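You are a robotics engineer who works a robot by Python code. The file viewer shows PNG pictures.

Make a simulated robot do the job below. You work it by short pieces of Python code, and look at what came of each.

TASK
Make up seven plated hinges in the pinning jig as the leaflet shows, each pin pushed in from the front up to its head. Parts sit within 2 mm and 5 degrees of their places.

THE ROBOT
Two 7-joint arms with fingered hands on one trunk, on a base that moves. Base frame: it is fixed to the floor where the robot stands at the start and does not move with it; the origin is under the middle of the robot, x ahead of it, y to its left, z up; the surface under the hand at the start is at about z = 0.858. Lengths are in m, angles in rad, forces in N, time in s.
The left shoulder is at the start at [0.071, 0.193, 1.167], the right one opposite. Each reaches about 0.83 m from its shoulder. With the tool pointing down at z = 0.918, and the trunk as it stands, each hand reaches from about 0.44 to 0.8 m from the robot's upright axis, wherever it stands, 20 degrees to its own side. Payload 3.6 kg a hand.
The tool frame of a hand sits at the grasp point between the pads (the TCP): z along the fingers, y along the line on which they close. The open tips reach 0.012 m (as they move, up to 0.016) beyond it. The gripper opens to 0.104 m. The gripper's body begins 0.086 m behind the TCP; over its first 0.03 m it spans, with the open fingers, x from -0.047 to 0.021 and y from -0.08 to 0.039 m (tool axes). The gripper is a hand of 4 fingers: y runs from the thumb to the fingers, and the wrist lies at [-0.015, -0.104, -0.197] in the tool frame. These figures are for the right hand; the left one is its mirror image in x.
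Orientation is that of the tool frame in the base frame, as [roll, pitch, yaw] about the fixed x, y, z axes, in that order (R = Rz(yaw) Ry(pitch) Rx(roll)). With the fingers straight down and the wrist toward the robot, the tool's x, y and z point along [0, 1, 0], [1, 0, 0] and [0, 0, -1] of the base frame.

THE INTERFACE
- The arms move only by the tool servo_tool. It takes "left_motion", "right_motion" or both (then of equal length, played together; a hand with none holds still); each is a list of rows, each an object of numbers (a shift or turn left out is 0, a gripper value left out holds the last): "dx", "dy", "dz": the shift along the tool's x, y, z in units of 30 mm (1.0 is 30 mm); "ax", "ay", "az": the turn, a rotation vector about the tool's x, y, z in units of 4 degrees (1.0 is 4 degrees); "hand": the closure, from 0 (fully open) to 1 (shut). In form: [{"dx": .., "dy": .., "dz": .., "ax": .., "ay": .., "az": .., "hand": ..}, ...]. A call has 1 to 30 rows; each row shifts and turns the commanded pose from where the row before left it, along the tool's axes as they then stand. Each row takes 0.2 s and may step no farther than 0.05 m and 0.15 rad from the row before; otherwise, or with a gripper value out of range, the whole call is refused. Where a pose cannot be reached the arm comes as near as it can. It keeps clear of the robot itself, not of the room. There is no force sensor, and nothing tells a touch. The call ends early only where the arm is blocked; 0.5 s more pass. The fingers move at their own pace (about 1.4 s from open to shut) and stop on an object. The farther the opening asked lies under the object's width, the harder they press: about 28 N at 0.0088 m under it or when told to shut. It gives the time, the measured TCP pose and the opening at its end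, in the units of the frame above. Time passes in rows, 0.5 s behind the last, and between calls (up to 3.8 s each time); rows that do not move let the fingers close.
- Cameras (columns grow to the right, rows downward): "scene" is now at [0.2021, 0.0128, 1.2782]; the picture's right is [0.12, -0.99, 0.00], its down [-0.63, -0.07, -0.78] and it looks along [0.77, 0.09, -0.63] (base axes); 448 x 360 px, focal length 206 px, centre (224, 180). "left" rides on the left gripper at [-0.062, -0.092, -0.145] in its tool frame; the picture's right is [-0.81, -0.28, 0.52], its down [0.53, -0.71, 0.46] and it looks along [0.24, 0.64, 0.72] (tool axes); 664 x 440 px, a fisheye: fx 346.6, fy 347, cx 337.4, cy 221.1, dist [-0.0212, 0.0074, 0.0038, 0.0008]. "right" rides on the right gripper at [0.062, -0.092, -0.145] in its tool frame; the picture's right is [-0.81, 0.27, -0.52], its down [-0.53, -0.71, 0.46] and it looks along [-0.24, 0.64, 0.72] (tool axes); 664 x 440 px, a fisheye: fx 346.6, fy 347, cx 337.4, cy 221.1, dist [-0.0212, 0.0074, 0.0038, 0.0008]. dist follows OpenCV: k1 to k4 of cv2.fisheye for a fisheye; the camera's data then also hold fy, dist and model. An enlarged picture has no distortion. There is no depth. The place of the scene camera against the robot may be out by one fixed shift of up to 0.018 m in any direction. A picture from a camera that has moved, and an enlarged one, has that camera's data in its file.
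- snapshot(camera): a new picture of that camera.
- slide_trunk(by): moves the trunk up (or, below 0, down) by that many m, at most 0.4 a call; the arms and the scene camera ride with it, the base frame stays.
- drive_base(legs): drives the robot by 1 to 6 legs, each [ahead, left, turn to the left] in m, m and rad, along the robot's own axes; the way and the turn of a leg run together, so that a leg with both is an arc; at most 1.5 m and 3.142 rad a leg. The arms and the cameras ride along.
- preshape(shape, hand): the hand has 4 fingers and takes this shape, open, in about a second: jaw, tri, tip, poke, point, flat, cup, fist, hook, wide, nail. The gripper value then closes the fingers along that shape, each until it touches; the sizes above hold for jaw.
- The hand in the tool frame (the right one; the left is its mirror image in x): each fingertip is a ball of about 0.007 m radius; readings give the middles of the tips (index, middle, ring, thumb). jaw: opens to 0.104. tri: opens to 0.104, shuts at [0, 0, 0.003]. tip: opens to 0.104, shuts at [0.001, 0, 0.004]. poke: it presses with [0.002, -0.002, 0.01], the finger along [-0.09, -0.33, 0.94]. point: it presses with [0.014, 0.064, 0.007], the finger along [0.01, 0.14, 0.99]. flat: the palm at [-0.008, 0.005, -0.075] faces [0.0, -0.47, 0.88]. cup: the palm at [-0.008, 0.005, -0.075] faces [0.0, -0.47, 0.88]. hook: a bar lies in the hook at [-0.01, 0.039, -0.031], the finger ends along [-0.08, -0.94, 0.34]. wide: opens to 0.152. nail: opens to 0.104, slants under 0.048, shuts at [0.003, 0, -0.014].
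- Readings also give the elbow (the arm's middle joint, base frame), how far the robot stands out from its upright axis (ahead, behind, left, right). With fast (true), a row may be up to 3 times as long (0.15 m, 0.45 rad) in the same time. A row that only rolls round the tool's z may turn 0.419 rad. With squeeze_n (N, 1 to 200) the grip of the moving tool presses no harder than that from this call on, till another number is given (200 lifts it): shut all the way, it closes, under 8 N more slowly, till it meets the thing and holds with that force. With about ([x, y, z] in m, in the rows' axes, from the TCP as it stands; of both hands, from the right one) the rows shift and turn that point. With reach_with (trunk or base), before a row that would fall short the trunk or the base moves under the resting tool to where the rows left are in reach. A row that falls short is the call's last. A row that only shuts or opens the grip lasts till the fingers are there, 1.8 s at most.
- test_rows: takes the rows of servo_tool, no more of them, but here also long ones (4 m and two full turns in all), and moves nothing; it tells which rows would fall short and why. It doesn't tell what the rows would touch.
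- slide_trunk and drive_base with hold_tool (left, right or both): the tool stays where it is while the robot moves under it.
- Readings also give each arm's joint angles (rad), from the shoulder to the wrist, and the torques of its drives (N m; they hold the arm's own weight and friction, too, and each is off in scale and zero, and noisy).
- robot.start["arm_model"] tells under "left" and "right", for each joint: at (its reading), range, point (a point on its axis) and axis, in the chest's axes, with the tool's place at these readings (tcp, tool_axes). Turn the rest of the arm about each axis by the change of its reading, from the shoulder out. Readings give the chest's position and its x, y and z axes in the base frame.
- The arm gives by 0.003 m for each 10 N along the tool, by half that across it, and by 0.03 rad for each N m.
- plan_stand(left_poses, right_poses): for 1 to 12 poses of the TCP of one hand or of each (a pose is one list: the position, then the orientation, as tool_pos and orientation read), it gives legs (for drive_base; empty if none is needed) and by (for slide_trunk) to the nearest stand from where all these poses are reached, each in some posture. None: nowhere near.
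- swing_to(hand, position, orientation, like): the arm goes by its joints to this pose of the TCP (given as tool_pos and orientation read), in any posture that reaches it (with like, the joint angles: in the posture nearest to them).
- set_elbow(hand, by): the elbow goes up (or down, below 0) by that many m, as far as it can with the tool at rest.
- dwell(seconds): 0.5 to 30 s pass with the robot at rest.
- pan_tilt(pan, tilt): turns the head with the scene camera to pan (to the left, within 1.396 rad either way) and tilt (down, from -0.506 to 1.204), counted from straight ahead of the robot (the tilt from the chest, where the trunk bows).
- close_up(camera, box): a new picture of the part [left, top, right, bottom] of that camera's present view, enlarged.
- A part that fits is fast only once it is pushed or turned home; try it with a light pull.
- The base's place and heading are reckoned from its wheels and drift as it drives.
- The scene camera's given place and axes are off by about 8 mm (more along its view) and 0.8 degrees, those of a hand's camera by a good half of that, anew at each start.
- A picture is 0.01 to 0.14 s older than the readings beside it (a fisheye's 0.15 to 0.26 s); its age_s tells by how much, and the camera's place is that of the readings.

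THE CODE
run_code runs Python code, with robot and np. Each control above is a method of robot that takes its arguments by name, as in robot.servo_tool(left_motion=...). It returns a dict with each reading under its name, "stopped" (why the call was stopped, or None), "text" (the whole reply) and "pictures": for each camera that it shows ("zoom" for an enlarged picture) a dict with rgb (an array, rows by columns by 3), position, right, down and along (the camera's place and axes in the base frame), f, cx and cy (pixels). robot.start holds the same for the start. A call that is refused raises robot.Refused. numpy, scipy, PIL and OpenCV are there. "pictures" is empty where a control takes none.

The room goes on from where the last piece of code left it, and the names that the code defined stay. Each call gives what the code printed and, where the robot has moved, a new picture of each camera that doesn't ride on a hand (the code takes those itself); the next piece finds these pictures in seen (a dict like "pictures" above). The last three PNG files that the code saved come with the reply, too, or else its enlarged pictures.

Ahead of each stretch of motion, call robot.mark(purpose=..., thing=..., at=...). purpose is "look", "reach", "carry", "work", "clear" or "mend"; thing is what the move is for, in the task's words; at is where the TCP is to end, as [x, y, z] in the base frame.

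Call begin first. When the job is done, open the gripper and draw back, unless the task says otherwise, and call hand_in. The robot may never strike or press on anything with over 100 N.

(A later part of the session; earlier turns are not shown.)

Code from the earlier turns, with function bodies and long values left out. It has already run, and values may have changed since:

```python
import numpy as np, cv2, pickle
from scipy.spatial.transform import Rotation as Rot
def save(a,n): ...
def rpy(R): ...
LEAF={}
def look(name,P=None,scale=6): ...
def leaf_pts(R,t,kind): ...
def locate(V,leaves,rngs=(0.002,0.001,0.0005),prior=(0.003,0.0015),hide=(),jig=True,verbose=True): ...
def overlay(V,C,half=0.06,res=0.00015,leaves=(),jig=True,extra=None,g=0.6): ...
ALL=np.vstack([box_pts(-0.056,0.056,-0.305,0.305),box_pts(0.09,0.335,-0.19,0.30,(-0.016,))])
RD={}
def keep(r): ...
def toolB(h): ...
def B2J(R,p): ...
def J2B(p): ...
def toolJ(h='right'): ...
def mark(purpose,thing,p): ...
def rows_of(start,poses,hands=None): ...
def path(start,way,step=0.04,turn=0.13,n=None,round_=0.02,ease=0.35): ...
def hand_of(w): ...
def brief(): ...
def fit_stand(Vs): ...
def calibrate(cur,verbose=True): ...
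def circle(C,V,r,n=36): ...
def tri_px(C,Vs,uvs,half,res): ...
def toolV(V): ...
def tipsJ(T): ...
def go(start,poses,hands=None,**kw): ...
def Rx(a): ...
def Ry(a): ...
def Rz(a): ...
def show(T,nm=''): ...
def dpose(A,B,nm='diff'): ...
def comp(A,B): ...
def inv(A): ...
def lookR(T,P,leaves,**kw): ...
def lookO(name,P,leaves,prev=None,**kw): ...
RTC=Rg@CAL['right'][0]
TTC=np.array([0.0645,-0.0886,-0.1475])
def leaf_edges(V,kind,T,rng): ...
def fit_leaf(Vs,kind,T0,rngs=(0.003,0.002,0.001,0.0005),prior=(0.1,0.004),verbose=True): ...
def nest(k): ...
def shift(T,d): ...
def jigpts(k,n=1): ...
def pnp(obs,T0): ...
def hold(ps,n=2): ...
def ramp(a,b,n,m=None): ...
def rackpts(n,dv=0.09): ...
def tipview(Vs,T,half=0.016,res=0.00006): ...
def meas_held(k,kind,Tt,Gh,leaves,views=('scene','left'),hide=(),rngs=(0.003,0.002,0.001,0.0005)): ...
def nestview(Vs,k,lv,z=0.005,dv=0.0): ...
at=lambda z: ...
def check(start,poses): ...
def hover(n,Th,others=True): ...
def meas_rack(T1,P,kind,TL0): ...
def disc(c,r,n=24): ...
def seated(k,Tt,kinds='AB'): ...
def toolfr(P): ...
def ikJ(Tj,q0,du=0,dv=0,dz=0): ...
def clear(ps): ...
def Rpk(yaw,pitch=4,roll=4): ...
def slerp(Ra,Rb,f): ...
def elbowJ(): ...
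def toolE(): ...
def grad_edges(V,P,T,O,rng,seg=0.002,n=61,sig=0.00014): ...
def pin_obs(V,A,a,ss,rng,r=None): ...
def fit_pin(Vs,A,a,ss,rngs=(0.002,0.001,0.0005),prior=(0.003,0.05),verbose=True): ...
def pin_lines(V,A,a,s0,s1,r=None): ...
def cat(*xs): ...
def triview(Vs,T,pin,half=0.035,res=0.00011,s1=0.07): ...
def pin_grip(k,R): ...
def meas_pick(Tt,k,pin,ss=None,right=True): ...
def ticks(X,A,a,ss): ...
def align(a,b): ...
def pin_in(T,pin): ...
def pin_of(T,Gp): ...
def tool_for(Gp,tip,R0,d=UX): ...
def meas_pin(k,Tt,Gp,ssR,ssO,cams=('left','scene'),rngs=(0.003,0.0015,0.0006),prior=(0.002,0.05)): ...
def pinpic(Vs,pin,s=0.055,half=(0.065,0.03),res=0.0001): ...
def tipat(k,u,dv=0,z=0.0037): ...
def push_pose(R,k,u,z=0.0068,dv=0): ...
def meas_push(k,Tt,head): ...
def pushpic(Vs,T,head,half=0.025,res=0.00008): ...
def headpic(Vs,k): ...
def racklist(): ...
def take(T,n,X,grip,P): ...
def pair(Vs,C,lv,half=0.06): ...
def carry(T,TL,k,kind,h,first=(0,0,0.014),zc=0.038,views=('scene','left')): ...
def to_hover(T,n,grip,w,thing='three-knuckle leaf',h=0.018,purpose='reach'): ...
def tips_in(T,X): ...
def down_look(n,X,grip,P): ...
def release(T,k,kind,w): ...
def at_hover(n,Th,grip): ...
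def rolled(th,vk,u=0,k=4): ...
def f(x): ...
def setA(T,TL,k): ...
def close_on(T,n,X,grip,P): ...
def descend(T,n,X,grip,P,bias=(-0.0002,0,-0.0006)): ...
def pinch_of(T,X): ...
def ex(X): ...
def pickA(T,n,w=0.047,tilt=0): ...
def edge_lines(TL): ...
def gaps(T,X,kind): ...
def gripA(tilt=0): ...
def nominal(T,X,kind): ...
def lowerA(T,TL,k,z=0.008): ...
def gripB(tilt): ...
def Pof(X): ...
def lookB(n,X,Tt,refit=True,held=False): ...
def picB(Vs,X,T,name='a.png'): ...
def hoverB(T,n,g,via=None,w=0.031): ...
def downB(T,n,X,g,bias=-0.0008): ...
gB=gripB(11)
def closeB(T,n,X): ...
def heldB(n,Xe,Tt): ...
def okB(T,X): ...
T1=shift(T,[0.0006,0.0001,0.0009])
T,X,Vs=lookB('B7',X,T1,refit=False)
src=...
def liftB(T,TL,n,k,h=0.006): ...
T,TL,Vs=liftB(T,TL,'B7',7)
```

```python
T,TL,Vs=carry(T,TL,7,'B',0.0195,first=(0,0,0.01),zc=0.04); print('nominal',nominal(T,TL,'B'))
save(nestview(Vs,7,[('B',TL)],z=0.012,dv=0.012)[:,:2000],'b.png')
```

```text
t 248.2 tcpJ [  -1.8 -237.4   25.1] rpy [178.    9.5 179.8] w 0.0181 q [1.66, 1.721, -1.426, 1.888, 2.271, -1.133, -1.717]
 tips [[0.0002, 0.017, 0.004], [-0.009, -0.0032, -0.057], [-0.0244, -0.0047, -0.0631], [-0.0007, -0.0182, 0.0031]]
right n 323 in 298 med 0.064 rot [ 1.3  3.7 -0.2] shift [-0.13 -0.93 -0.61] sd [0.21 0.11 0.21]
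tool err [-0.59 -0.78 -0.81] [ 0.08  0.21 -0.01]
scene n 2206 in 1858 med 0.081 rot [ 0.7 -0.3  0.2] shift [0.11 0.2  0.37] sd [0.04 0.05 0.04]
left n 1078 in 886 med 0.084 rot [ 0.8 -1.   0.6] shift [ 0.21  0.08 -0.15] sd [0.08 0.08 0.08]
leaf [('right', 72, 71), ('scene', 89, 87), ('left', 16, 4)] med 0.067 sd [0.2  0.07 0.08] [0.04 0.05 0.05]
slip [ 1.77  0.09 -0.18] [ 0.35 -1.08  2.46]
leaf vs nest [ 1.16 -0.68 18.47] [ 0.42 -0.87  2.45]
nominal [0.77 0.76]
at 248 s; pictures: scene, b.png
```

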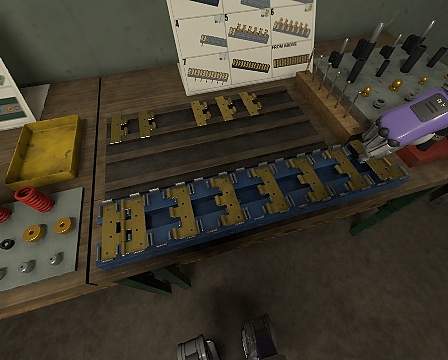

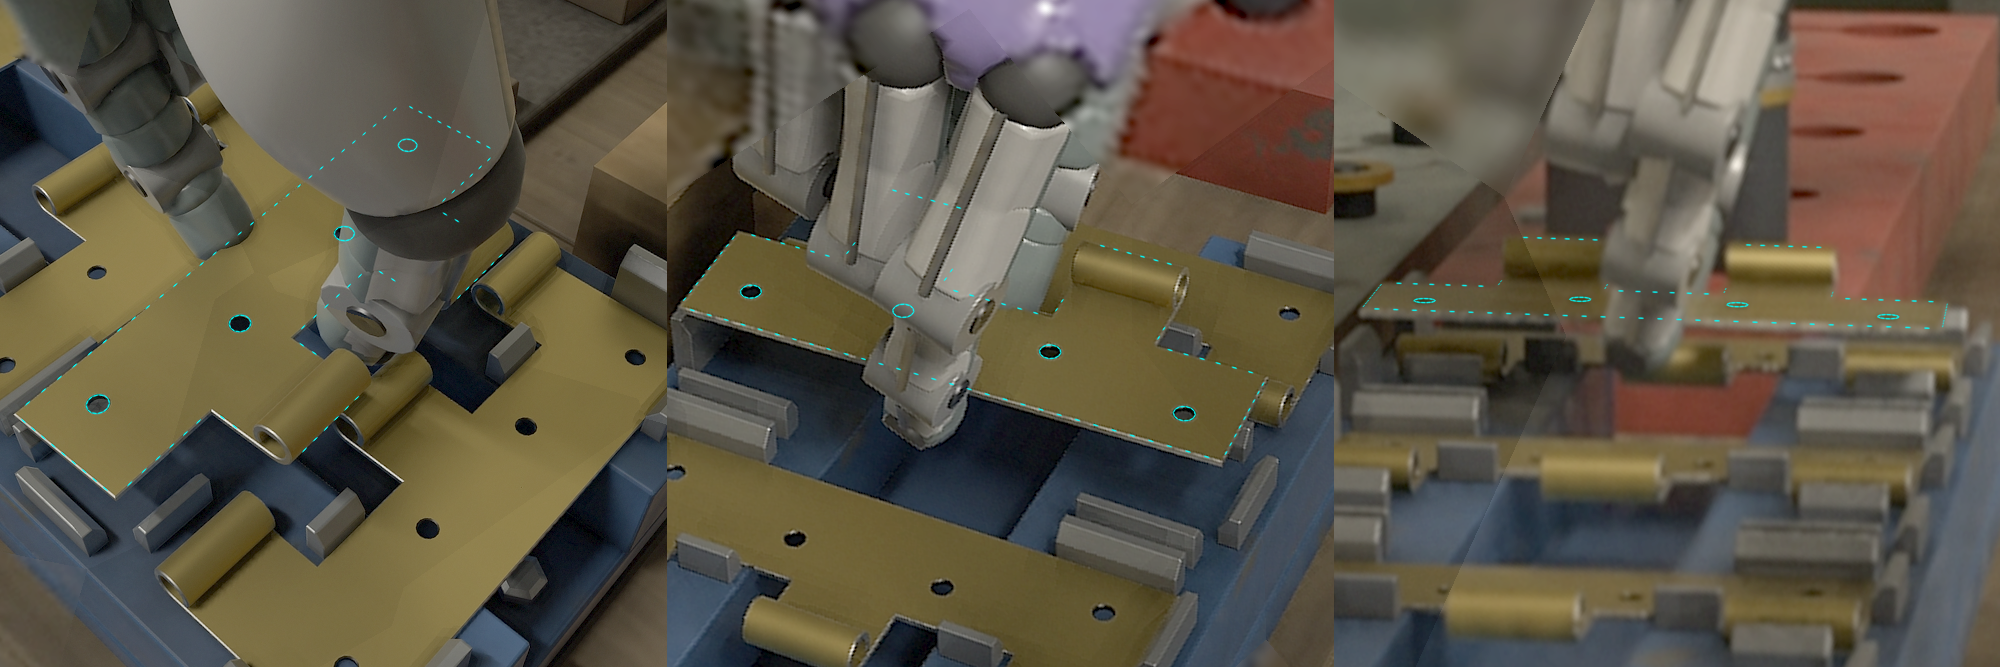

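```python
src='''
def aimB(T,TL,k,z=0.0148):
    Gh=comp(inv(T),TL); uA=LEAF['A#%d'%k][1][0]
    Tt=comp(shift(nest(k),[uA*0.5+0.0003,0.0001,z]),inv(Gh))
    big=np.linalg.norm(Rot.from_matrix(T[0].T@Tt[0]).as_rotvec())>0.02
    ps=[(slerp(T[0],Tt[0],0.5),T[1]+(Tt[1]-T[1])*[0.5,0.5,0.15]),(Tt[0],T[1]+(Tt[1]-T[1])*[1,1,0.35]),Tt] if big else [(Tt[0],T[1]+(Tt[1]-T[1])*[1,1,0.35]),Tt]
    go(T,hold(ps,4)); brief()
    T,TL,Vs=meas_held(k,'B',Tt,Gh,list(LEAF),views=('scene',))
    d=(TL[1]-nest(k)[1])*1000; a=np.degrees(Rot.from_matrix(TL[0]).as_rotvec())
    ok=-0.45<d[0]-uA*1000<1.2 and abs(d[1])+abs(a[2])*0.75<1.35 and abs(a[2])<1.1 and d[2]<16.3 and np.abs(a[:2]).max()<2 and RD['right_grip_width']>0.015
    save(nestview(Vs,k,[('B',TL)],z=0.012,dv=0.012)[:,:2000],'b.png'); print('aim ok',ok)
    return T,TL,Vs,ok
def dropB(T,k):
    T,Vs=release(T,k,'B',0.029)
    ok=all(abs(LEAF['%s#%d'%(c,k)][1][2])<0.0006 and np.abs(LEAF['%s#%d'%(c,k)][1]-nest(k)[1]).max()<0.0008 and np.abs(np.degrees(Rot.from_matrix(LEAF['%s#%d'%(c,k)][0]).as_rotvec())).max()<0.9 for c in 'AB')
    save(nestview(Vs,k,[(c,LEAF['%s#%d'%(c,k)]) for c in 'AB'],z=0.002)[:,:2000],'a.png'); print('seated',ok)
    return T,Vs,ok
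'''
open('/workdir/runs/start0/lib39.py','w').write(src); exec(src)
T,TL,Vs,ok=aimB(T,TL,7)
if ok: T,Vs,ok=dropB(T,7)
```

```text
t 249.7 tcpJ [  -0.3 -236.1   20.5] rpy [178.3   9.  177.6] w 0.019 q [1.651, 1.724, -1.428, 1.902, 2.255, -1.1, -1.674]
 tips [[0.0002, 0.017, 0.004], [-0.009, -0.0032, -0.057], [-0.0244, -0.0047, -0.0631], [0.0, -0.0179, 0.0026]]
right n 334 in 306 med 0.064 rot [ 0.3 -4.7  3.1] shift [-0.13  0.18  0.  ] sd [0.2  0.11 0.21]
tool err [0.22 0.49 0.45] [ 0.02 -0.27  0.18]
scene n 2217 in 1858 med 0.079 rot [ 0.6 -0.3  0.2] shift [0.14 0.21 0.35] sd [0.04 0.05 0.04]
leaf [('right', 75, 73), ('scene', 84, 82)] med 0.061 sd [0.23 0.07 0.08] [0.04 0.05 0.06]
slip [-1.63  0.02  0.17] [-0.26  0.3  -2.3 ]
leaf vs nest [-0.98  0.62 15.42] [-0.25  0.03 -2.12]
aim ok False
at 250 s; pictures: scene, b.png
```

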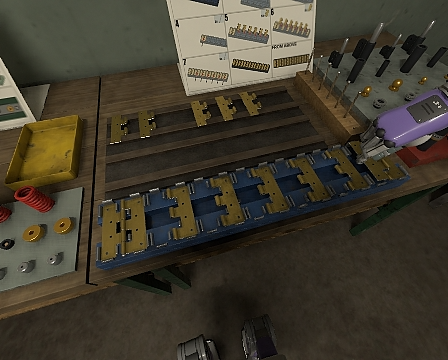

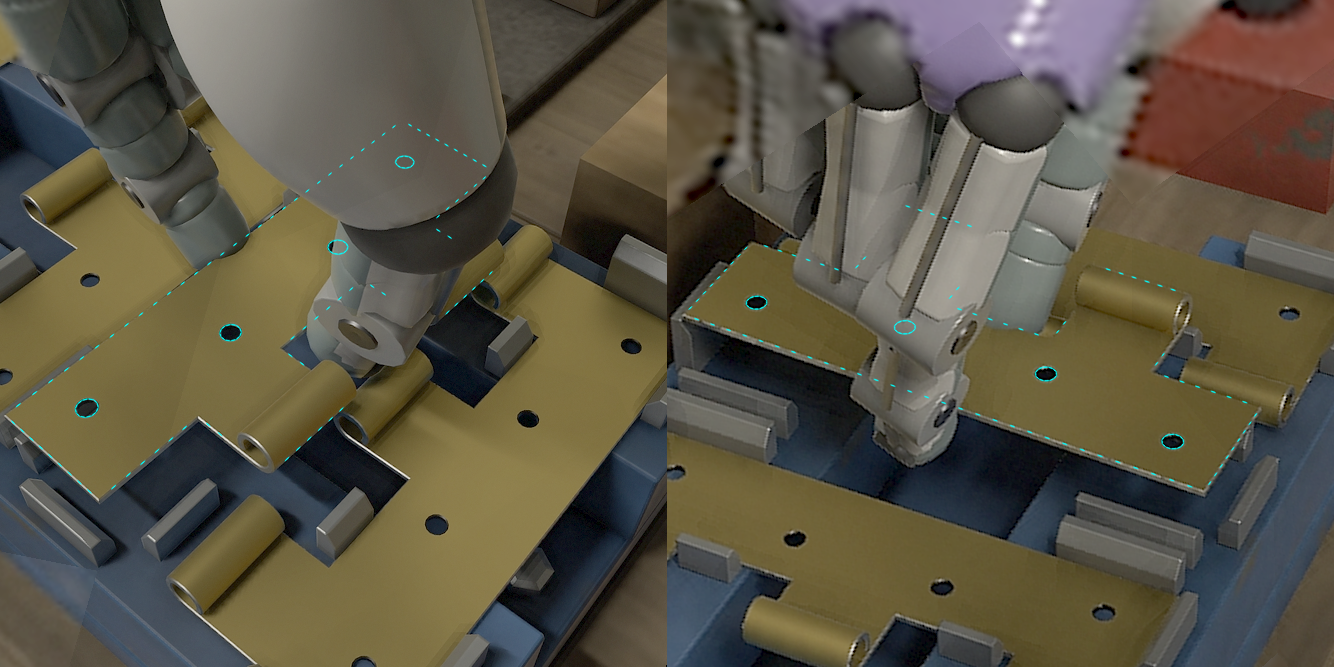

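```python
src='''
def aimB(T,TL,k,z=0.0148,n=None):
    Gh=comp(inv(T),TL); uA=LEAF['A#%d'%k][1][0]
    Tt=comp(shift(nest(k),[uA*0.5+0.0003,0.0001,z]),inv(Gh))
    big=np.linalg.norm(Rot.from_matrix(T[0].T@Tt[0]).as_rotvec())>0.02; n=n or (4 if big else 2)
    ps=[(slerp(T[0],Tt[0],min(1,f*1.15)),T[1]+(Tt[1]-T[1])*[min(1,f*1.15),min(1,f*1.15),f**1.5]) for f in np.arange(1,n+1)/n]
    go(T,hold(ps,4)); brief()
    T,TL,Vs=meas_held(k,'B',Tt,Gh,list(LEAF),views=('scene',))
    d=(TL[1]-nest(k)[1])*1000; a=np.degrees(Rot.from_matrix(TL[0]).as_rotvec())
    ok=-0.45<d[0]-uA*1000<1.2 and abs(d[1])+abs(a[2])*0.75<1.35 and abs(a[2])<1.1 and d[2]<16.3 and np.abs(a[:2]).max()<2 and RD['right_grip_width']>0.015
    save(nestview(Vs,k,[('B',TL)],z=0.012,dv=0.012)[:,:2000],'b.png'); print('aim ok',ok)
    return T,TL,Vs,ok
'''
open('/workdir/runs/start0/lib40.py','w').write(src); exec(src)
T,TL,Vs,ok=aimB(T,TL,7)
if ok: T,Vs,ok=dropB(T,7)
```

```text
t 251.4 tcpJ [   0.5 -237.2   20.8] rpy [178.3   8.9 179.8] w 0.019 q [1.651, 1.71, -1.422, 1.881, 2.26, -1.131, -1.707]
 tips [[0.0002, 0.017, 0.004], [-0.009, -0.0032, -0.057], [-0.0244, -0.0047, -0.0631], [0.0, -0.0179, 0.0026]]
right n 332 in 304 med 0.065 rot [-2.4 -0.7  0.3] shift [ 0.47 -0.4   0.23] sd [0.21 0.1  0.2 ]
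tool err [ 0.53 -0.69  0.06] [-0.14 -0.04  0.02]
scene n 2221 in 1859 med 0.082 rot [ 0.6 -0.3  0.2] shift [0.14 0.22 0.36] sd [0.04 0.05 0.04]
leaf [('right', 80, 78), ('scene', 86, 83)] med 0.052 sd [0.21 0.07 0.08] [0.04 0.04 0.06]
slip [-0.07 -0.04  0.04] [0.02 0.06 0.03]
leaf vs nest [ 0.8  -0.64 14.97] [-0.11  0.02  0.05]
aim ok True
t 252.9 tcpJ [   0.5 -236.5   21.5] rpy [178.3   8.9 179.8] w 0.0274 q [1.653, 1.71, -1.422, 1.883, 2.258, -1.131, -1.703]
 tips [[-0.0003, 0.0213, 0.0051], [-0.009, -0.0032, -0.057], [-0.0244, -0.0047, -0.0631], [0.0001, -0.0211, 0.0028]]
scene n 2173 in 1835 med 0.079 rot [ 0.6 -0.3  0.1] shift [0.11 0.28 0.39] sd [0.04 0.06 0.04]
left n 1106 in 905 med 0.085 rot [ 0.7 -1.1  0.6] shift [ 0.21 -0.03 -0.23] sd [0.08 0.08 0.08]
right n 227 in 205 med 0.054 rot [ 0.3 -0.2 -0.1] shift [-0.12  0.77  0.67] sd [0.26 0.14 0.28]
leaf [('right', 131, 112), ('scene', 61, 46), ('left', 21, 9)] med 0.098 sd [0.2  0.08 0.07] [0.05 0.03 0.06]
A in nest [ 0.03 -0.13 -0.11] [0.35 0.12 0.01]
leaf [('right', 77, 68), ('scene', 83, 81), ('left', 24, 15)] med 0.073 sd [0.18 0.08 0.08] [0.05 0.04 0.05]
B in nest [ 0.3  -0.28 -0.16] [-0.13  0.02  0.  ]
seated True
at 253 s; pictures: scene, b.png, a.png
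```

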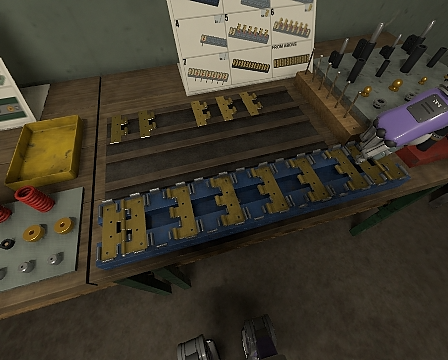

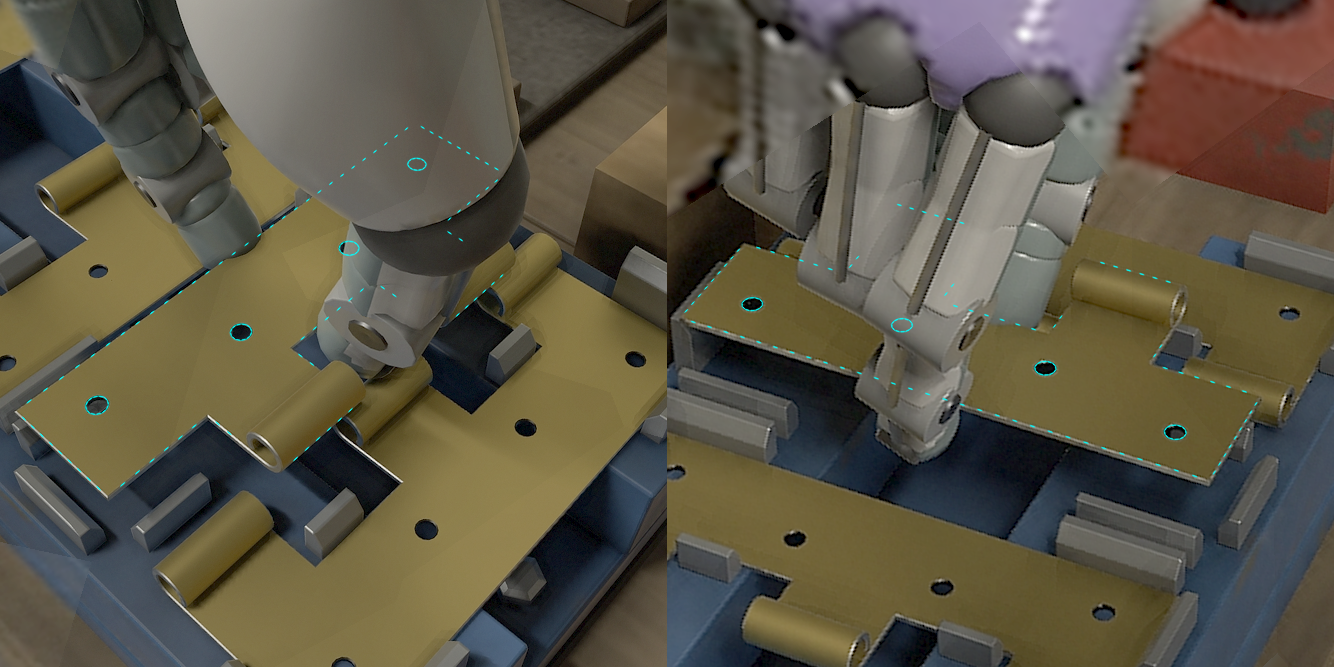

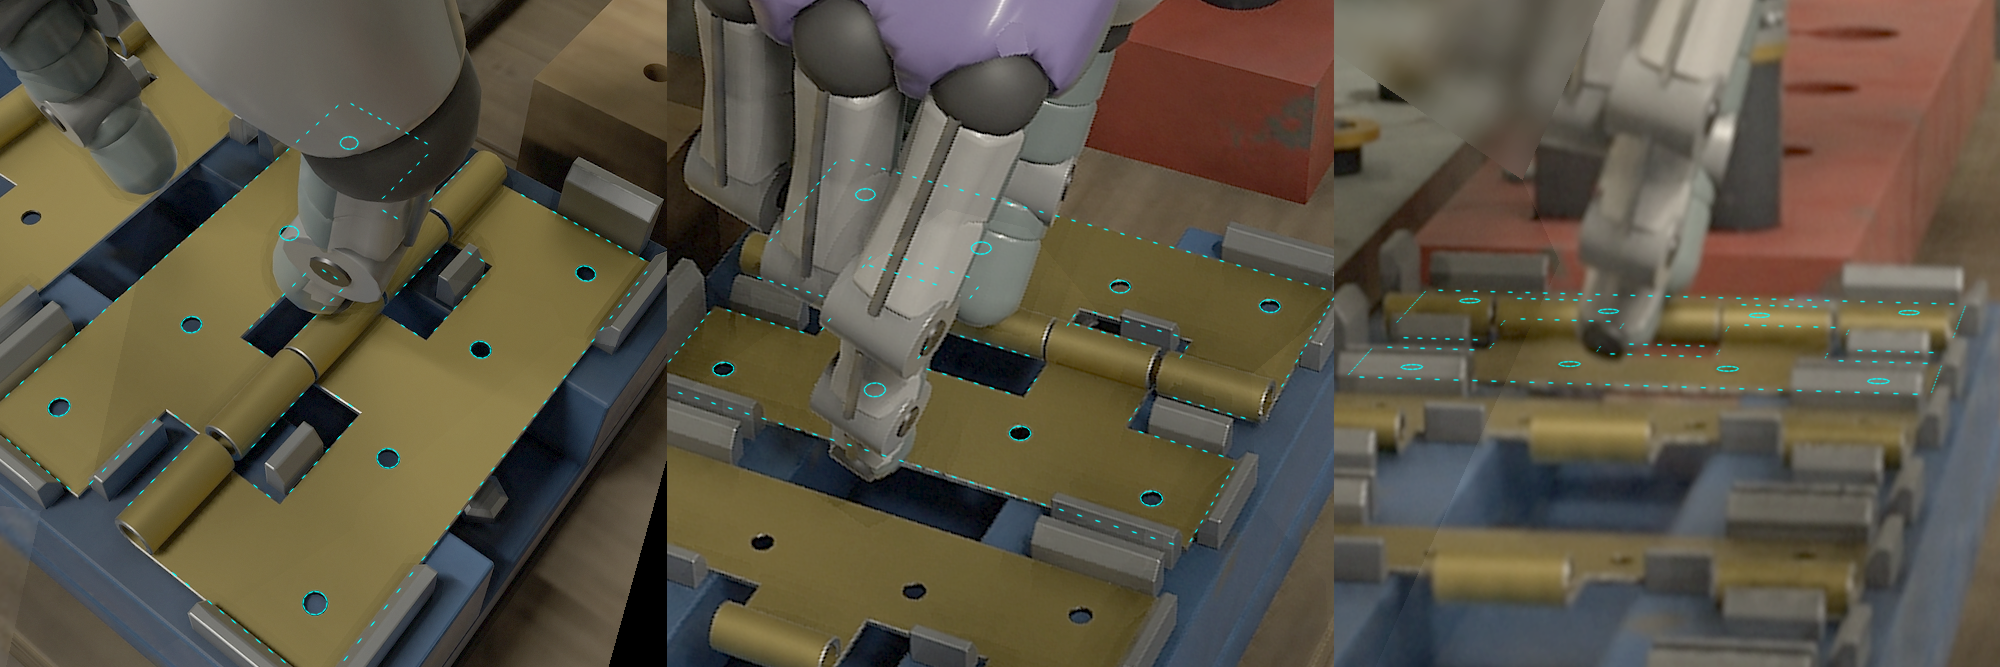

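```python
src='''
def okB(T,X): nm=nominal(T,X,'B'); p=pinch_of(T,X); return nm.min()>-0.4 and nm.max()<0.8 and abs(p[0])<0.75 and abs(p[1]-25.3)<1.3
def pickB(T,n,k,tilt,via=None):
    g=gripB(tilt)
    T,X,Vs=hoverB(T,n,g,via); picB(Vs,X,T)
    assert np.abs(T[1]-comp(X,g)[1]-[0,0,0.02]).max()<0.003
    T,X,Vs=downB(T,n,X,g,bias=-0.0001); picB(Vs,X,T)
    if not okB(T,X): return T,X,Vs,False
    return gripliftB(T,X,n,k)
def gripliftB(T,X,n,k):
    T,TL,Vs=closeB(T,n,X); picB(Vs,TL,T); nm=nominal(T,TL,'B')
    if not(RD['right_grip_width']>0.016 and nm.min()>-0.9 and nm.max()<1.1 and np.abs(np.degrees(rpy(TL[0])[:2])).max()<1.5): return T,TL,Vs,False
    T,TL,Vs=liftB(T,TL,n,k); picB(Vs,TL,T); nm=nominal(T,TL,'B')
    return T,TL,Vs,(RD['right_grip_width']>0.016 and nm.min()>-0.9 and nm.max()<1.25 and np.abs(np.degrees(rpy(TL[0])[:2])).max()<2.2)
def placeB(T,TL,k):
    T,TL,Vs=carry(T,TL,k,'B',0.0195,first=(0,0,0.01),zc=0.04); print('nominal',nominal(T,TL,'B'))
    save(nestview(Vs,k,[('B',TL)],z=0.012,dv=0.012)[:,:2000],'b.png')
    if np.abs(TL[1]-nest(k)[1]-[0,0,0.0195]).max()>0.003: return T,TL,Vs,False
    T,TL,Vs,ok=aimB(T,TL,k)
    if ok: T,Vs,ok=dropB(T,k)
    return T,TL,Vs,ok
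'''
open('/workdir/runs/start0/lib41.py','w').write(src); exec(src)
T,TL,Vs,ok=pickB(T,'B6',6,7); print('ok',ok)
```

```text
t 256.5 tcpJ [279.7 -78.1   7.9] rpy [178.1   6.9 179.7] w 0.0313 q [1.836, 0.621, -1.375, 0.826, 2.063, -1.297, -1.546]
 tips [[-0.0003, 0.0224, 0.0043], [-0.0075, -0.0034, -0.0469], [-0.0246, -0.0068, -0.0559], [0.0003, -0.0238, 0.0026]]
leaf [('scene', 114, 111), ('left', 59, 50)] med 0.058 sd [0.15 0.06 0.08] [0.1  0.06 0.06]
right n 272 in 272 med 0.049 rot [-0.8 -1.   0.3] shift [-0.7   0.05 -0.54] sd [0.21 0.08 0.25]
tool err [-0.59 -0.04 -0.53] [ 0.2   0.04 -0.04]
vs reading [0.06 0.12 1.02] [-0.05 -0.06  0.02]
pinch [-0.48 25.14 19.62] nominal [19.75 19.63] gaps [3.5 4.7]
t 258.2 tcpJ [279.6 -77.2  -8. ] rpy [178.1   6.9 179.7] w 0.0313 q [1.803, 0.6, -1.365, 0.782, 2.058, -1.283, -1.585]
 tips [[-0.0003, 0.0224, 0.0043], [-0.0075, -0.0034, -0.0469], [-0.0246, -0.0068, -0.0559], [0.0003, -0.0238, 0.0026]]
leaf [('scene', 114, 109), ('left', 50, 44)] med 0.065 sd [0.15 0.07 0.09] [0.1  0.06 0.06]
right n 254 in 251 med 0.054 rot [-0.  -0.8  0.9] shift [ 0.38 -0.04  0.06] sd [0.2  0.08 0.24]
tool err [0.4  0.04 0.12] [ 0.24  0.05 -0.  ]
vs reading [ 1.05 -0.67 -2.33] [-0.   -0.04  0.05]
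pinch [ 0.31 25.31  0.32] nominal [0.47 0.32] gaps [3.6 4.5]
t 260.2 tcpJ [279.6 -77.3  -8.1] rpy [178.1   6.9 179.7] w 0.0213 q [1.803, 0.6, -1.365, 0.782, 2.058, -1.283, -1.585]
 tips [[0.0002, 0.017, 0.0044], [-0.0077, -0.0033, -0.0561], [-0.0248, -0.0057, -0.0634], [0.0004, -0.0183, 0.0036]]
leaf [('scene', 95, 91), ('left', 43, 36)] med 0.065 sd [0.16 0.07 0.09] [0.11 0.07 0.07]
leaf vs expected [-0.07 -0.12 -0.05] [ 0.16 -0.03  0.17]
right n 244 in 240 med 0.045 rot [-0.8 -0.6  1. ] shift [-0.05 -0.3   0.14] sd [0.21 0.08 0.23]
leaf [('right', 81, 79), ('scene', 95, 91), ('left', 43, 37)] med 0.056 sd [0.13 0.06 0.07] [0.05 0.03 0.04]
tool err [-0.06 -0.32  0.12] [-0.04  0.01  0.  ]
slip [-0.04  0.21 -0.19] [ 0.25 -0.04  0.16]
pinch [ 0.42 25.1   0.4 ] nominal [0.48 0.48]
t 261.3 tcpJ [280.7 -77.7  -5.4] rpy [178.1   6.9 179.7] w 0.0213 q [1.81, 0.606, -1.361, 0.792, 2.056, -1.29, -1.573]
 tips [[0.0002, 0.017, 0.0044], [-0.0083, -0.0032, -0.0566], [-0.0263, -0.0053, -0.0634], [0.0004, -0.0183, 0.0036]]
leaf [('scene', 93, 87), ('left', 38, 29)] med 0.069 sd [0.18 0.08 0.09] [0.13 0.07 0.08]
leaf vs expected [-0.23  0.21 -0.18] [ 0.04 -0.66 -0.09]
right n 250 in 248 med 0.038 rot [-0.3 -1.1  0.3] shift [-0.23  0.46 -0.54] sd [0.2  0.08 0.23]
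leaf [('right', 81, 78), ('scene', 94, 86), ('left', 39, 31)] med 0.054 sd [0.14 0.06 0.07] [0.05 0.03 0.04]
tool err [-0.11  0.43 -0.49] [ 0.02 -0.03 -0.04]
slip [-0.1  -0.23  0.3 ] [ 0.05 -0.63 -0.05]
pinch [ 0.5  25.33  0.07] nominal [0.13 0.17]
ok True
at 261 s; pictures: scene, a.png
```

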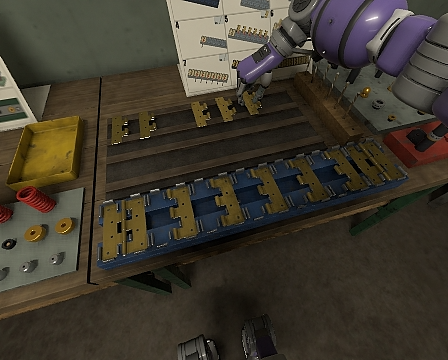

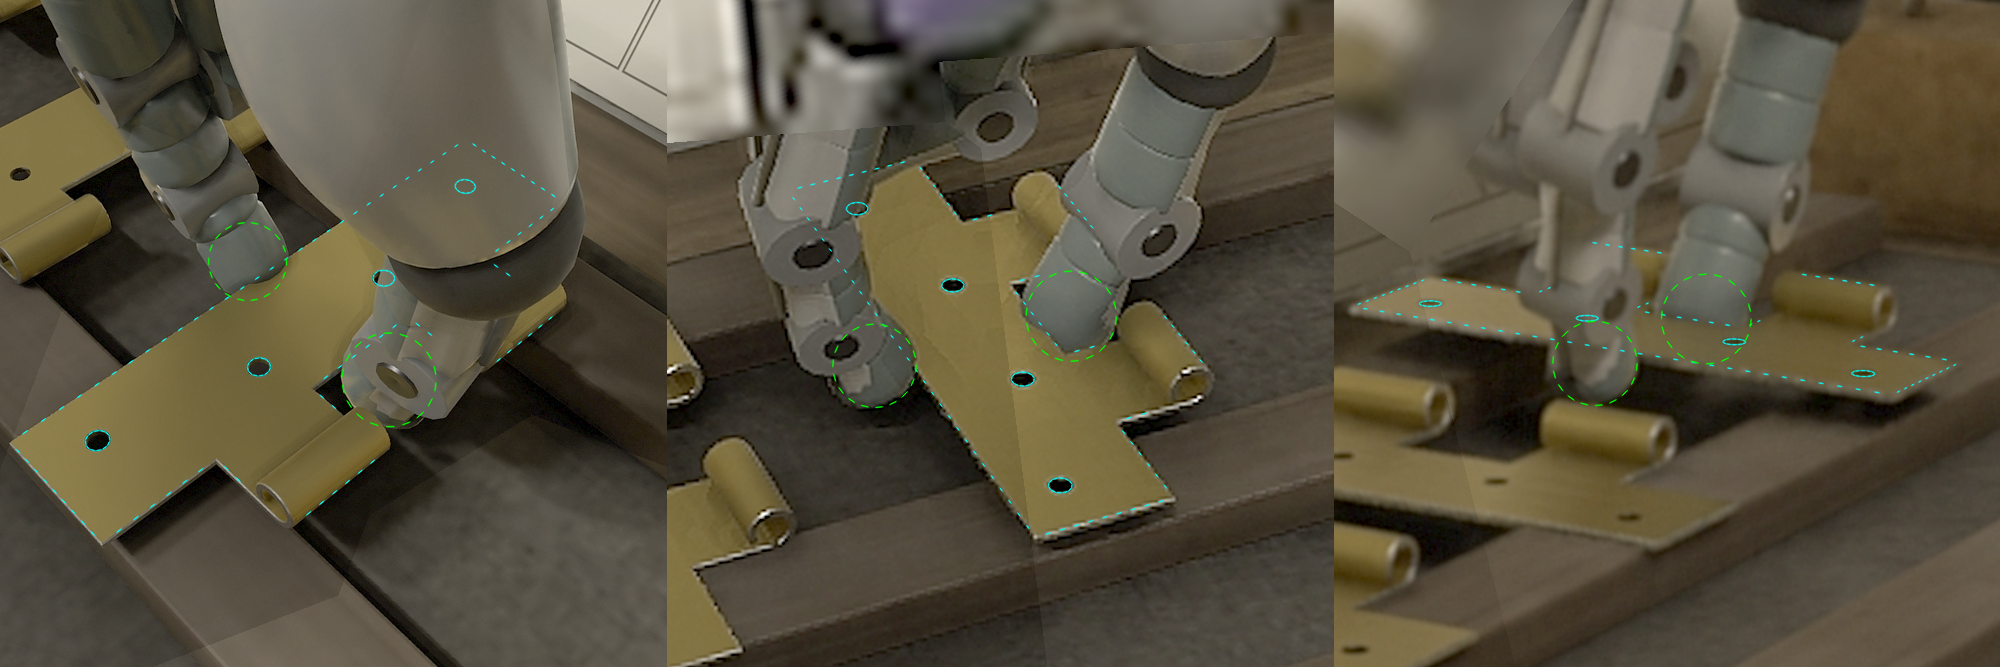

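```python
T,TL,Vs,ok=placeB(T,TL,6); print('ok',ok)
```

```text
t 265.6 tcpJ [  -0.5 -150.8   25.9] rpy [178.7   6.4 179.6] w 0.0213 q [1.639, 1.621, -1.384, 2.107, 2.101, -1.012, -1.36]
 tips [[0.0002, 0.017, 0.0044], [-0.0083, -0.0032, -0.0566], [-0.0263, -0.0053, -0.0634], [0.0004, -0.0183, 0.0036]]
right n 409 in 372 med 0.070 rot [-4.9  0.7 -1.5] shift [-0.05 -0.07  1.13] sd [0.22 0.11 0.2 ]
tool err [-0.01 -0.87  0.62] [-0.28  0.04 -0.09]
scene n 2070 in 1717 med 0.085 rot [ 0.6 -0.3  0.2] shift [0.17 0.23 0.35] sd [0.04 0.05 0.05]
left n 1076 in 893 med 0.081 rot [ 0.9 -1.1  0.5] shift [ 0.29  0.04 -0.16] sd [0.08 0.08 0.08]
leaf [('right', 67, 66), ('scene', 80, 76), ('left', 19, 10)] med 0.060 sd [0.23 0.08 0.08] [0.04 0.05 0.06]
slip [ 0.12  0.02 -0.42] [ 0.6  -0.42  0.03]
leaf vs nest [ 0.08 -0.87 19.83] [ 0.32 -0.38 -0.05]
nominal [0.11 0.52]
t 266.9 tcpJ [  -0.3 -148.7   21.4] rpy [178.9   5.9 179.6] w 0.0213 q [1.632, 1.607, -1.389, 2.101, 2.086, -1.009, -1.347]
 tips [[0.0002, 0.017, 0.0044], [-0.0083, -0.0032, -0.0566], [-0.0263, -0.0053, -0.0634], [0.0004, -0.0183, 0.0036]]
right n 409 in 362 med 0.072 rot [ 0.   2.8 -1.5] shift [0.25 0.45 0.11] sd [0.22 0.11 0.19]
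tool err [-0.01  0.33 -0.11] [ 0.    0.16 -0.09]
scene n 2073 in 1727 med 0.083 rot [ 0.6 -0.2  0.2] shift [0.19 0.23 0.37] sd [0.04 0.05 0.05]
leaf [('right', 80, 79), ('scene', 81, 80)] med 0.044 sd [0.22 0.08 0.07] [0.04 0.04 0.06]
slip [-0.05 -0.01  0.09] [-0.18  0.07 -0.03]
leaf vs nest [ 0.27  0.42 14.77] [-0.18  0.23 -0.11]
aim ok True
t 268.2 tcpJ [  -0.3 -148.3   21.8] rpy [178.9   5.9 179.6] w 0.0289 q [1.632, 1.607, -1.388, 2.101, 2.086, -1.011, -1.347]
 tips [[0.0006, 0.0201, 0.0036], [-0.0076, -0.0026, -0.055], [-0.0263, -0.0054, -0.0627], [-0.0001, -0.0214, 0.0026]]
scene n 2017 in 1668 med 0.083 rot [ 0.6 -0.2  0.2] shift [0.2  0.2  0.41] sd [0.04 0.05 0.05]
left n 1045 in 857 med 0.084 rot [ 0.5 -1.4  0.7] shift [ 0.21 -0.05 -0.3 ] sd [0.08 0.08 0.08]
right n 291 in 270 med 0.062 rot [0.4 0.1 0.3] shift [0.1  0.36 0.37] sd [0.28 0.14 0.22]
leaf [('right', 131, 106), ('scene', 58, 53), ('left', 11, 9)] med 0.094 sd [0.25 0.09 0.07] [0.05 0.03 0.07]
A in nest [ 0.21 -0.06 -0.09] [ 0.24  0.17 -0.01]
leaf [('right', 84, 77), ('scene', 74, 62), ('left', 34, 15)] med 0.089 sd [0.18 0.1  0.08] [0.05 0.04 0.05]
B in nest [-0.02 -0.03  0.02] [-0.58  0.05 -0.22]
seated True
ok True
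at 268 s; pictures: scene, b.png, a.png
```

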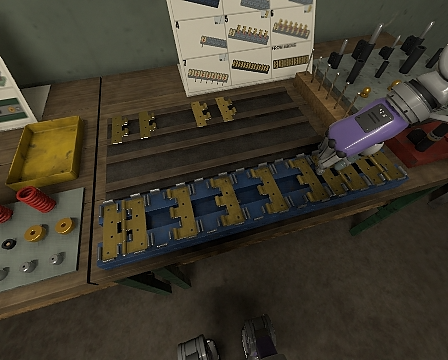

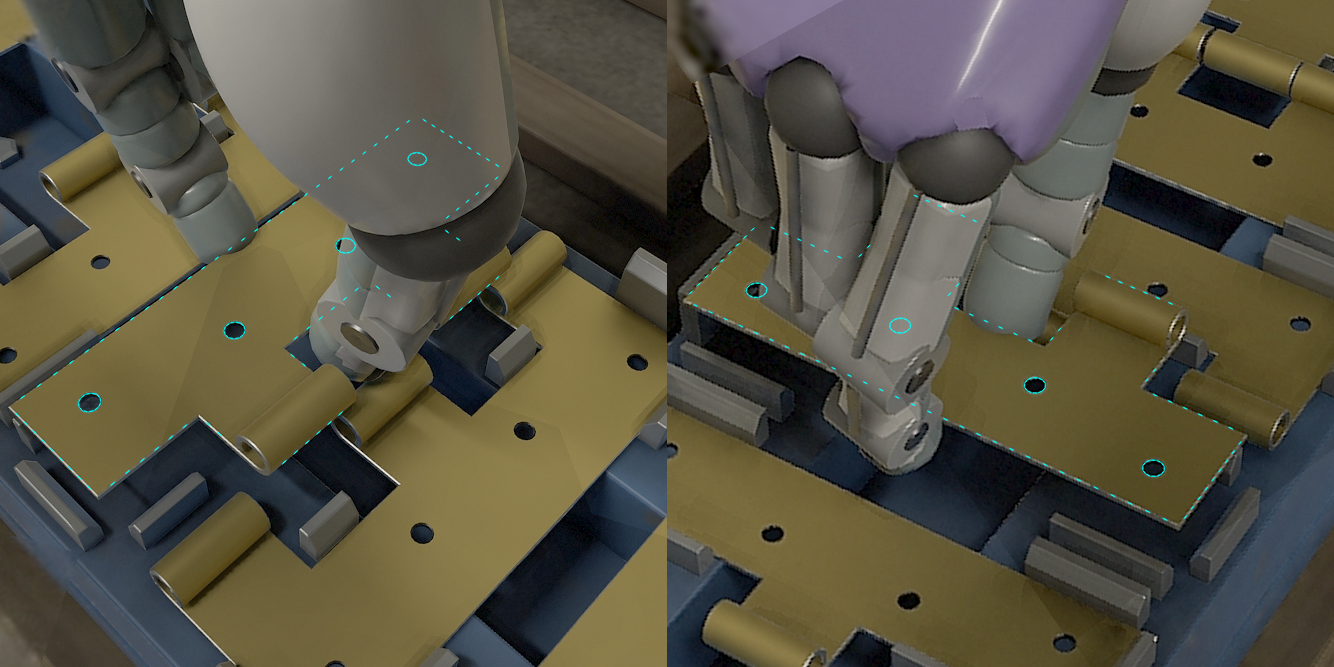

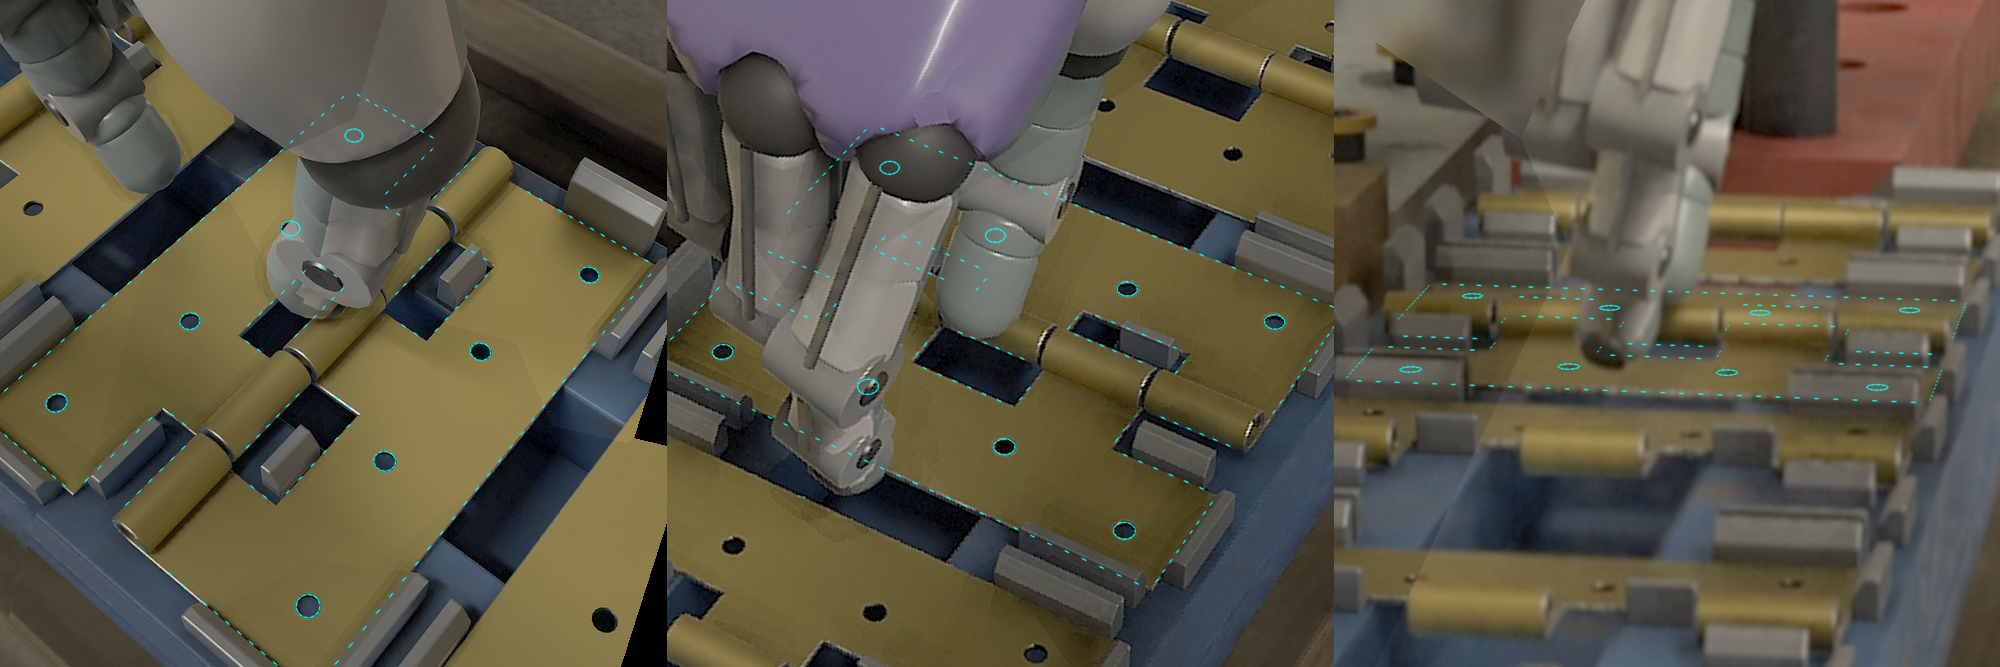

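```python
T,TL,Vs,ok=pickB(T,'B5',5,4); print('picked',ok)
if ok: T,TL,Vs,ok=placeB(T,TL,5); print('ok',ok)
```

```text
t 271.8 tcpJ [281.3  -5.6   9.7] rpy [ 178.6    4.3 -180. ] w 0.0307 q [1.861, 0.511, -1.41, 0.86, 2.039, -1.253, -1.393]
 tips [[-0.0002, 0.0231, 0.0043], [-0.009, -0.004, -0.0479], [-0.0251, -0.006, -0.0561], [-0.0001, -0.023, 0.0027]]
leaf [('scene', 121, 115), ('left', 85, 80)] med 0.063 sd [0.14 0.05 0.08] [0.08 0.04 0.05]
right n 214 in 213 med 0.051 rot [0.6 0.2 0.1] shift [-0.45 -0.03 -0.13] sd [0.23 0.07 0.25]
tool err [-0.49  0.06 -0.09] [-0.17 -0.25  0.12]
vs reading [-1.18 -0.09 -0.3 ] [0.03 0.01 0.01]
pinch [-0.3  25.13 20.06] nominal [20.09 20.2 ] gaps [4.2 3.9]
t 273.5 tcpJ [278.9  -4.6 -10.8] rpy [ 178.6    4.3 -180. ] w 0.0307 q [1.824, 0.492, -1.401, 0.826, 2.03, -1.236, -1.426]
 tips [[-0.0002, 0.0231, 0.0043], [-0.009, -0.004, -0.0479], [-0.0251, -0.006, -0.0561], [-0.0001, -0.023, 0.0027]]
leaf [('scene', 117, 113), ('left', 52, 46)] med 0.052 sd [0.15 0.06 0.08] [0.1  0.05 0.05]
right n 221 in 219 med 0.047 rot [0.9 0.5 0. ] shift [-0.03  0.72 -0.37] sd [0.16 0.08 0.24]
tool err [-0.11  0.85 -0.33] [-0.15 -0.23  0.11]
vs reading [ 1.41 -0.17  0.07] [0.05 0.03 0.  ]
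pinch [-0.14 26.05 -0.13] nominal [-0.1  0. ] gaps [5.1 3. ]
t 275.5 tcpJ [278.9  -4.7 -10.9] rpy [ 178.6    4.3 -180. ] w 0.0211 q [1.824, 0.492, -1.401, 0.826, 2.03, -1.236, -1.426]
 tips [[0.0, 0.0176, 0.0039], [-0.0079, -0.0042, -0.0557], [-0.0253, -0.006, -0.0647], [-0.0002, -0.0165, 0.0028]]
leaf [('scene', 109, 104), ('left', 51, 44)] med 0.072 sd [0.18 0.06 0.08] [0.1  0.05 0.06]
leaf vs expected [0.17 1.5  0.48] [-0.67 -0.02  0.93]
right n 207 in 199 med 0.054 rot [ 0.9  0.1 -0.4] shift [-0.04 -0.1  -0.25] sd [0.2  0.08 0.25]
leaf [('right', 79, 77), ('scene', 108, 104), ('left', 53, 47)] med 0.079 sd [0.14 0.05 0.06] [0.05 0.03 0.04]
tool err [-0.03  0.01 -0.18] [ 0.   -0.02 -0.02]
slip [0.27 1.47 0.66] [-0.81  0.    0.95]
pinch [-0.01 24.6  -0.44] nominal [-0.17 -0.57]
t 276.6 tcpJ [281.1  -5.1  -3.8] rpy [ 178.6    4.3 -180. ] w 0.0211 q [1.834, 0.499, -1.398, 0.838, 2.026, -1.244, -1.412]
 tips [[0.0, 0.0176, 0.0039], [-0.0082, -0.0031, -0.0562], [-0.0243, -0.0046, -0.0643], [-0.0002, -0.0165, 0.0028]]
leaf [('scene', 111, 101), ('left', 53, 48)] med 0.058 sd [0.16 0.06 0.07] [0.1  0.05 0.06]
leaf vs expected [0.53 0.   0.4 ] [-0.02 -0.08 -0.05]
right n 257 in 237 med 0.046 rot [0.7 1.6 0.8] shift [ 0.66 -0.42  0.76] sd [0.17 0.08 0.27]
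leaf [('right', 80, 79), ('scene', 111, 100), ('left', 53, 46)] med 0.062 sd [0.14 0.05 0.06] [0.05 0.03 0.04]
tool err [ 0.35 -0.27  0.7 ] [-0.01  0.09  0.07]
slip [ 0.07  0.27 -0.28] [ 0.03 -0.2  -0.07]
pinch [-0.12 24.32 -0.17] nominal [ 0.09 -0.29]
picked True
t 280.9 tcpJ [ -0.5 -63.3  26.2] rpy [177.5   3.7 178.8] w 0.02 q [1.737, 1.456, -1.454, 2.25, 1.93, -0.925, -0.986]
 tips [[0.0012, 0.0181, 0.0037], [-0.0082, -0.0031, -0.0562], [-0.0243, -0.0046, -0.0643], [-0.0002, -0.0165, 0.0028]]
right n 393 in 355 med 0.064 rot [ 4.9  6.2 -4.8] shift [ 0.17 -0.64  0.78] sd [0.22 0.1  0.19]
tool err [-0.24 -0.31  0.77] [ 0.28  0.35 -0.27]
scene n 2017 in 1688 med 0.084 rot [ 0.7 -0.2  0.2] shift [0.22 0.24 0.32] sd [0.05 0.05 0.05]
left n 1016 in 819 med 0.088 rot [ 0.5 -0.6  0.5] shift [ 0.33  0.21 -0.07] sd [0.08 0.08 0.08]
leaf [('right', 59, 52), ('scene', 67, 49), ('left', 8, 2)] med 0.100 sd [0.32 0.17 0.12] [0.06 0.07 0.09]
slip [-1.26 -0.34 -0.8 ] [ 1.37  0.81 -1.52]
leaf vs nest [-1.64 -0.63 19.36] [ 1.65  1.17 -1.8 ]
nominal [-0.09  0.37]
t 282.6 tcpJ [  0.6 -61.9  19.7] rpy [ 179.2    4.8 -179.3] w 0.0203 q [1.735, 1.436, -1.456, 2.257, 1.881, -0.935, -0.979]
 tips [[0.0012, 0.0181, 0.0037], [-0.0082, -0.0031, -0.0562], [-0.0243, -0.0046, -0.0643], [-0.0002, -0.0165, 0.0028]]
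right n 420 in 364 med 0.082 rot [-2.1  0.1  1.4] shift [0.43 0.65 0.23] sd [0.21 0.11 0.18]
tool err [0.29 0.45 0.03] [-0.12  0.    0.08]
scene n 2018 in 1694 med 0.083 rot [ 0.7 -0.2  0.2] shift [0.21 0.22 0.34] sd [0.05 0.05 0.05]
leaf [('right', 79, 77), ('scene', 69, 66)] med 0.046 sd [0.24 0.11 0.08] [0.05 0.05 0.08]
slip [1.6  0.12 0.18] [-0.31 -0.99  2.04]
leaf vs nest [ 2.17  0.67 15.07] [-0.44 -0.99  2.12]
aim ok False
ok False
at 283 s; pictures: scene, a.png, b.png
```

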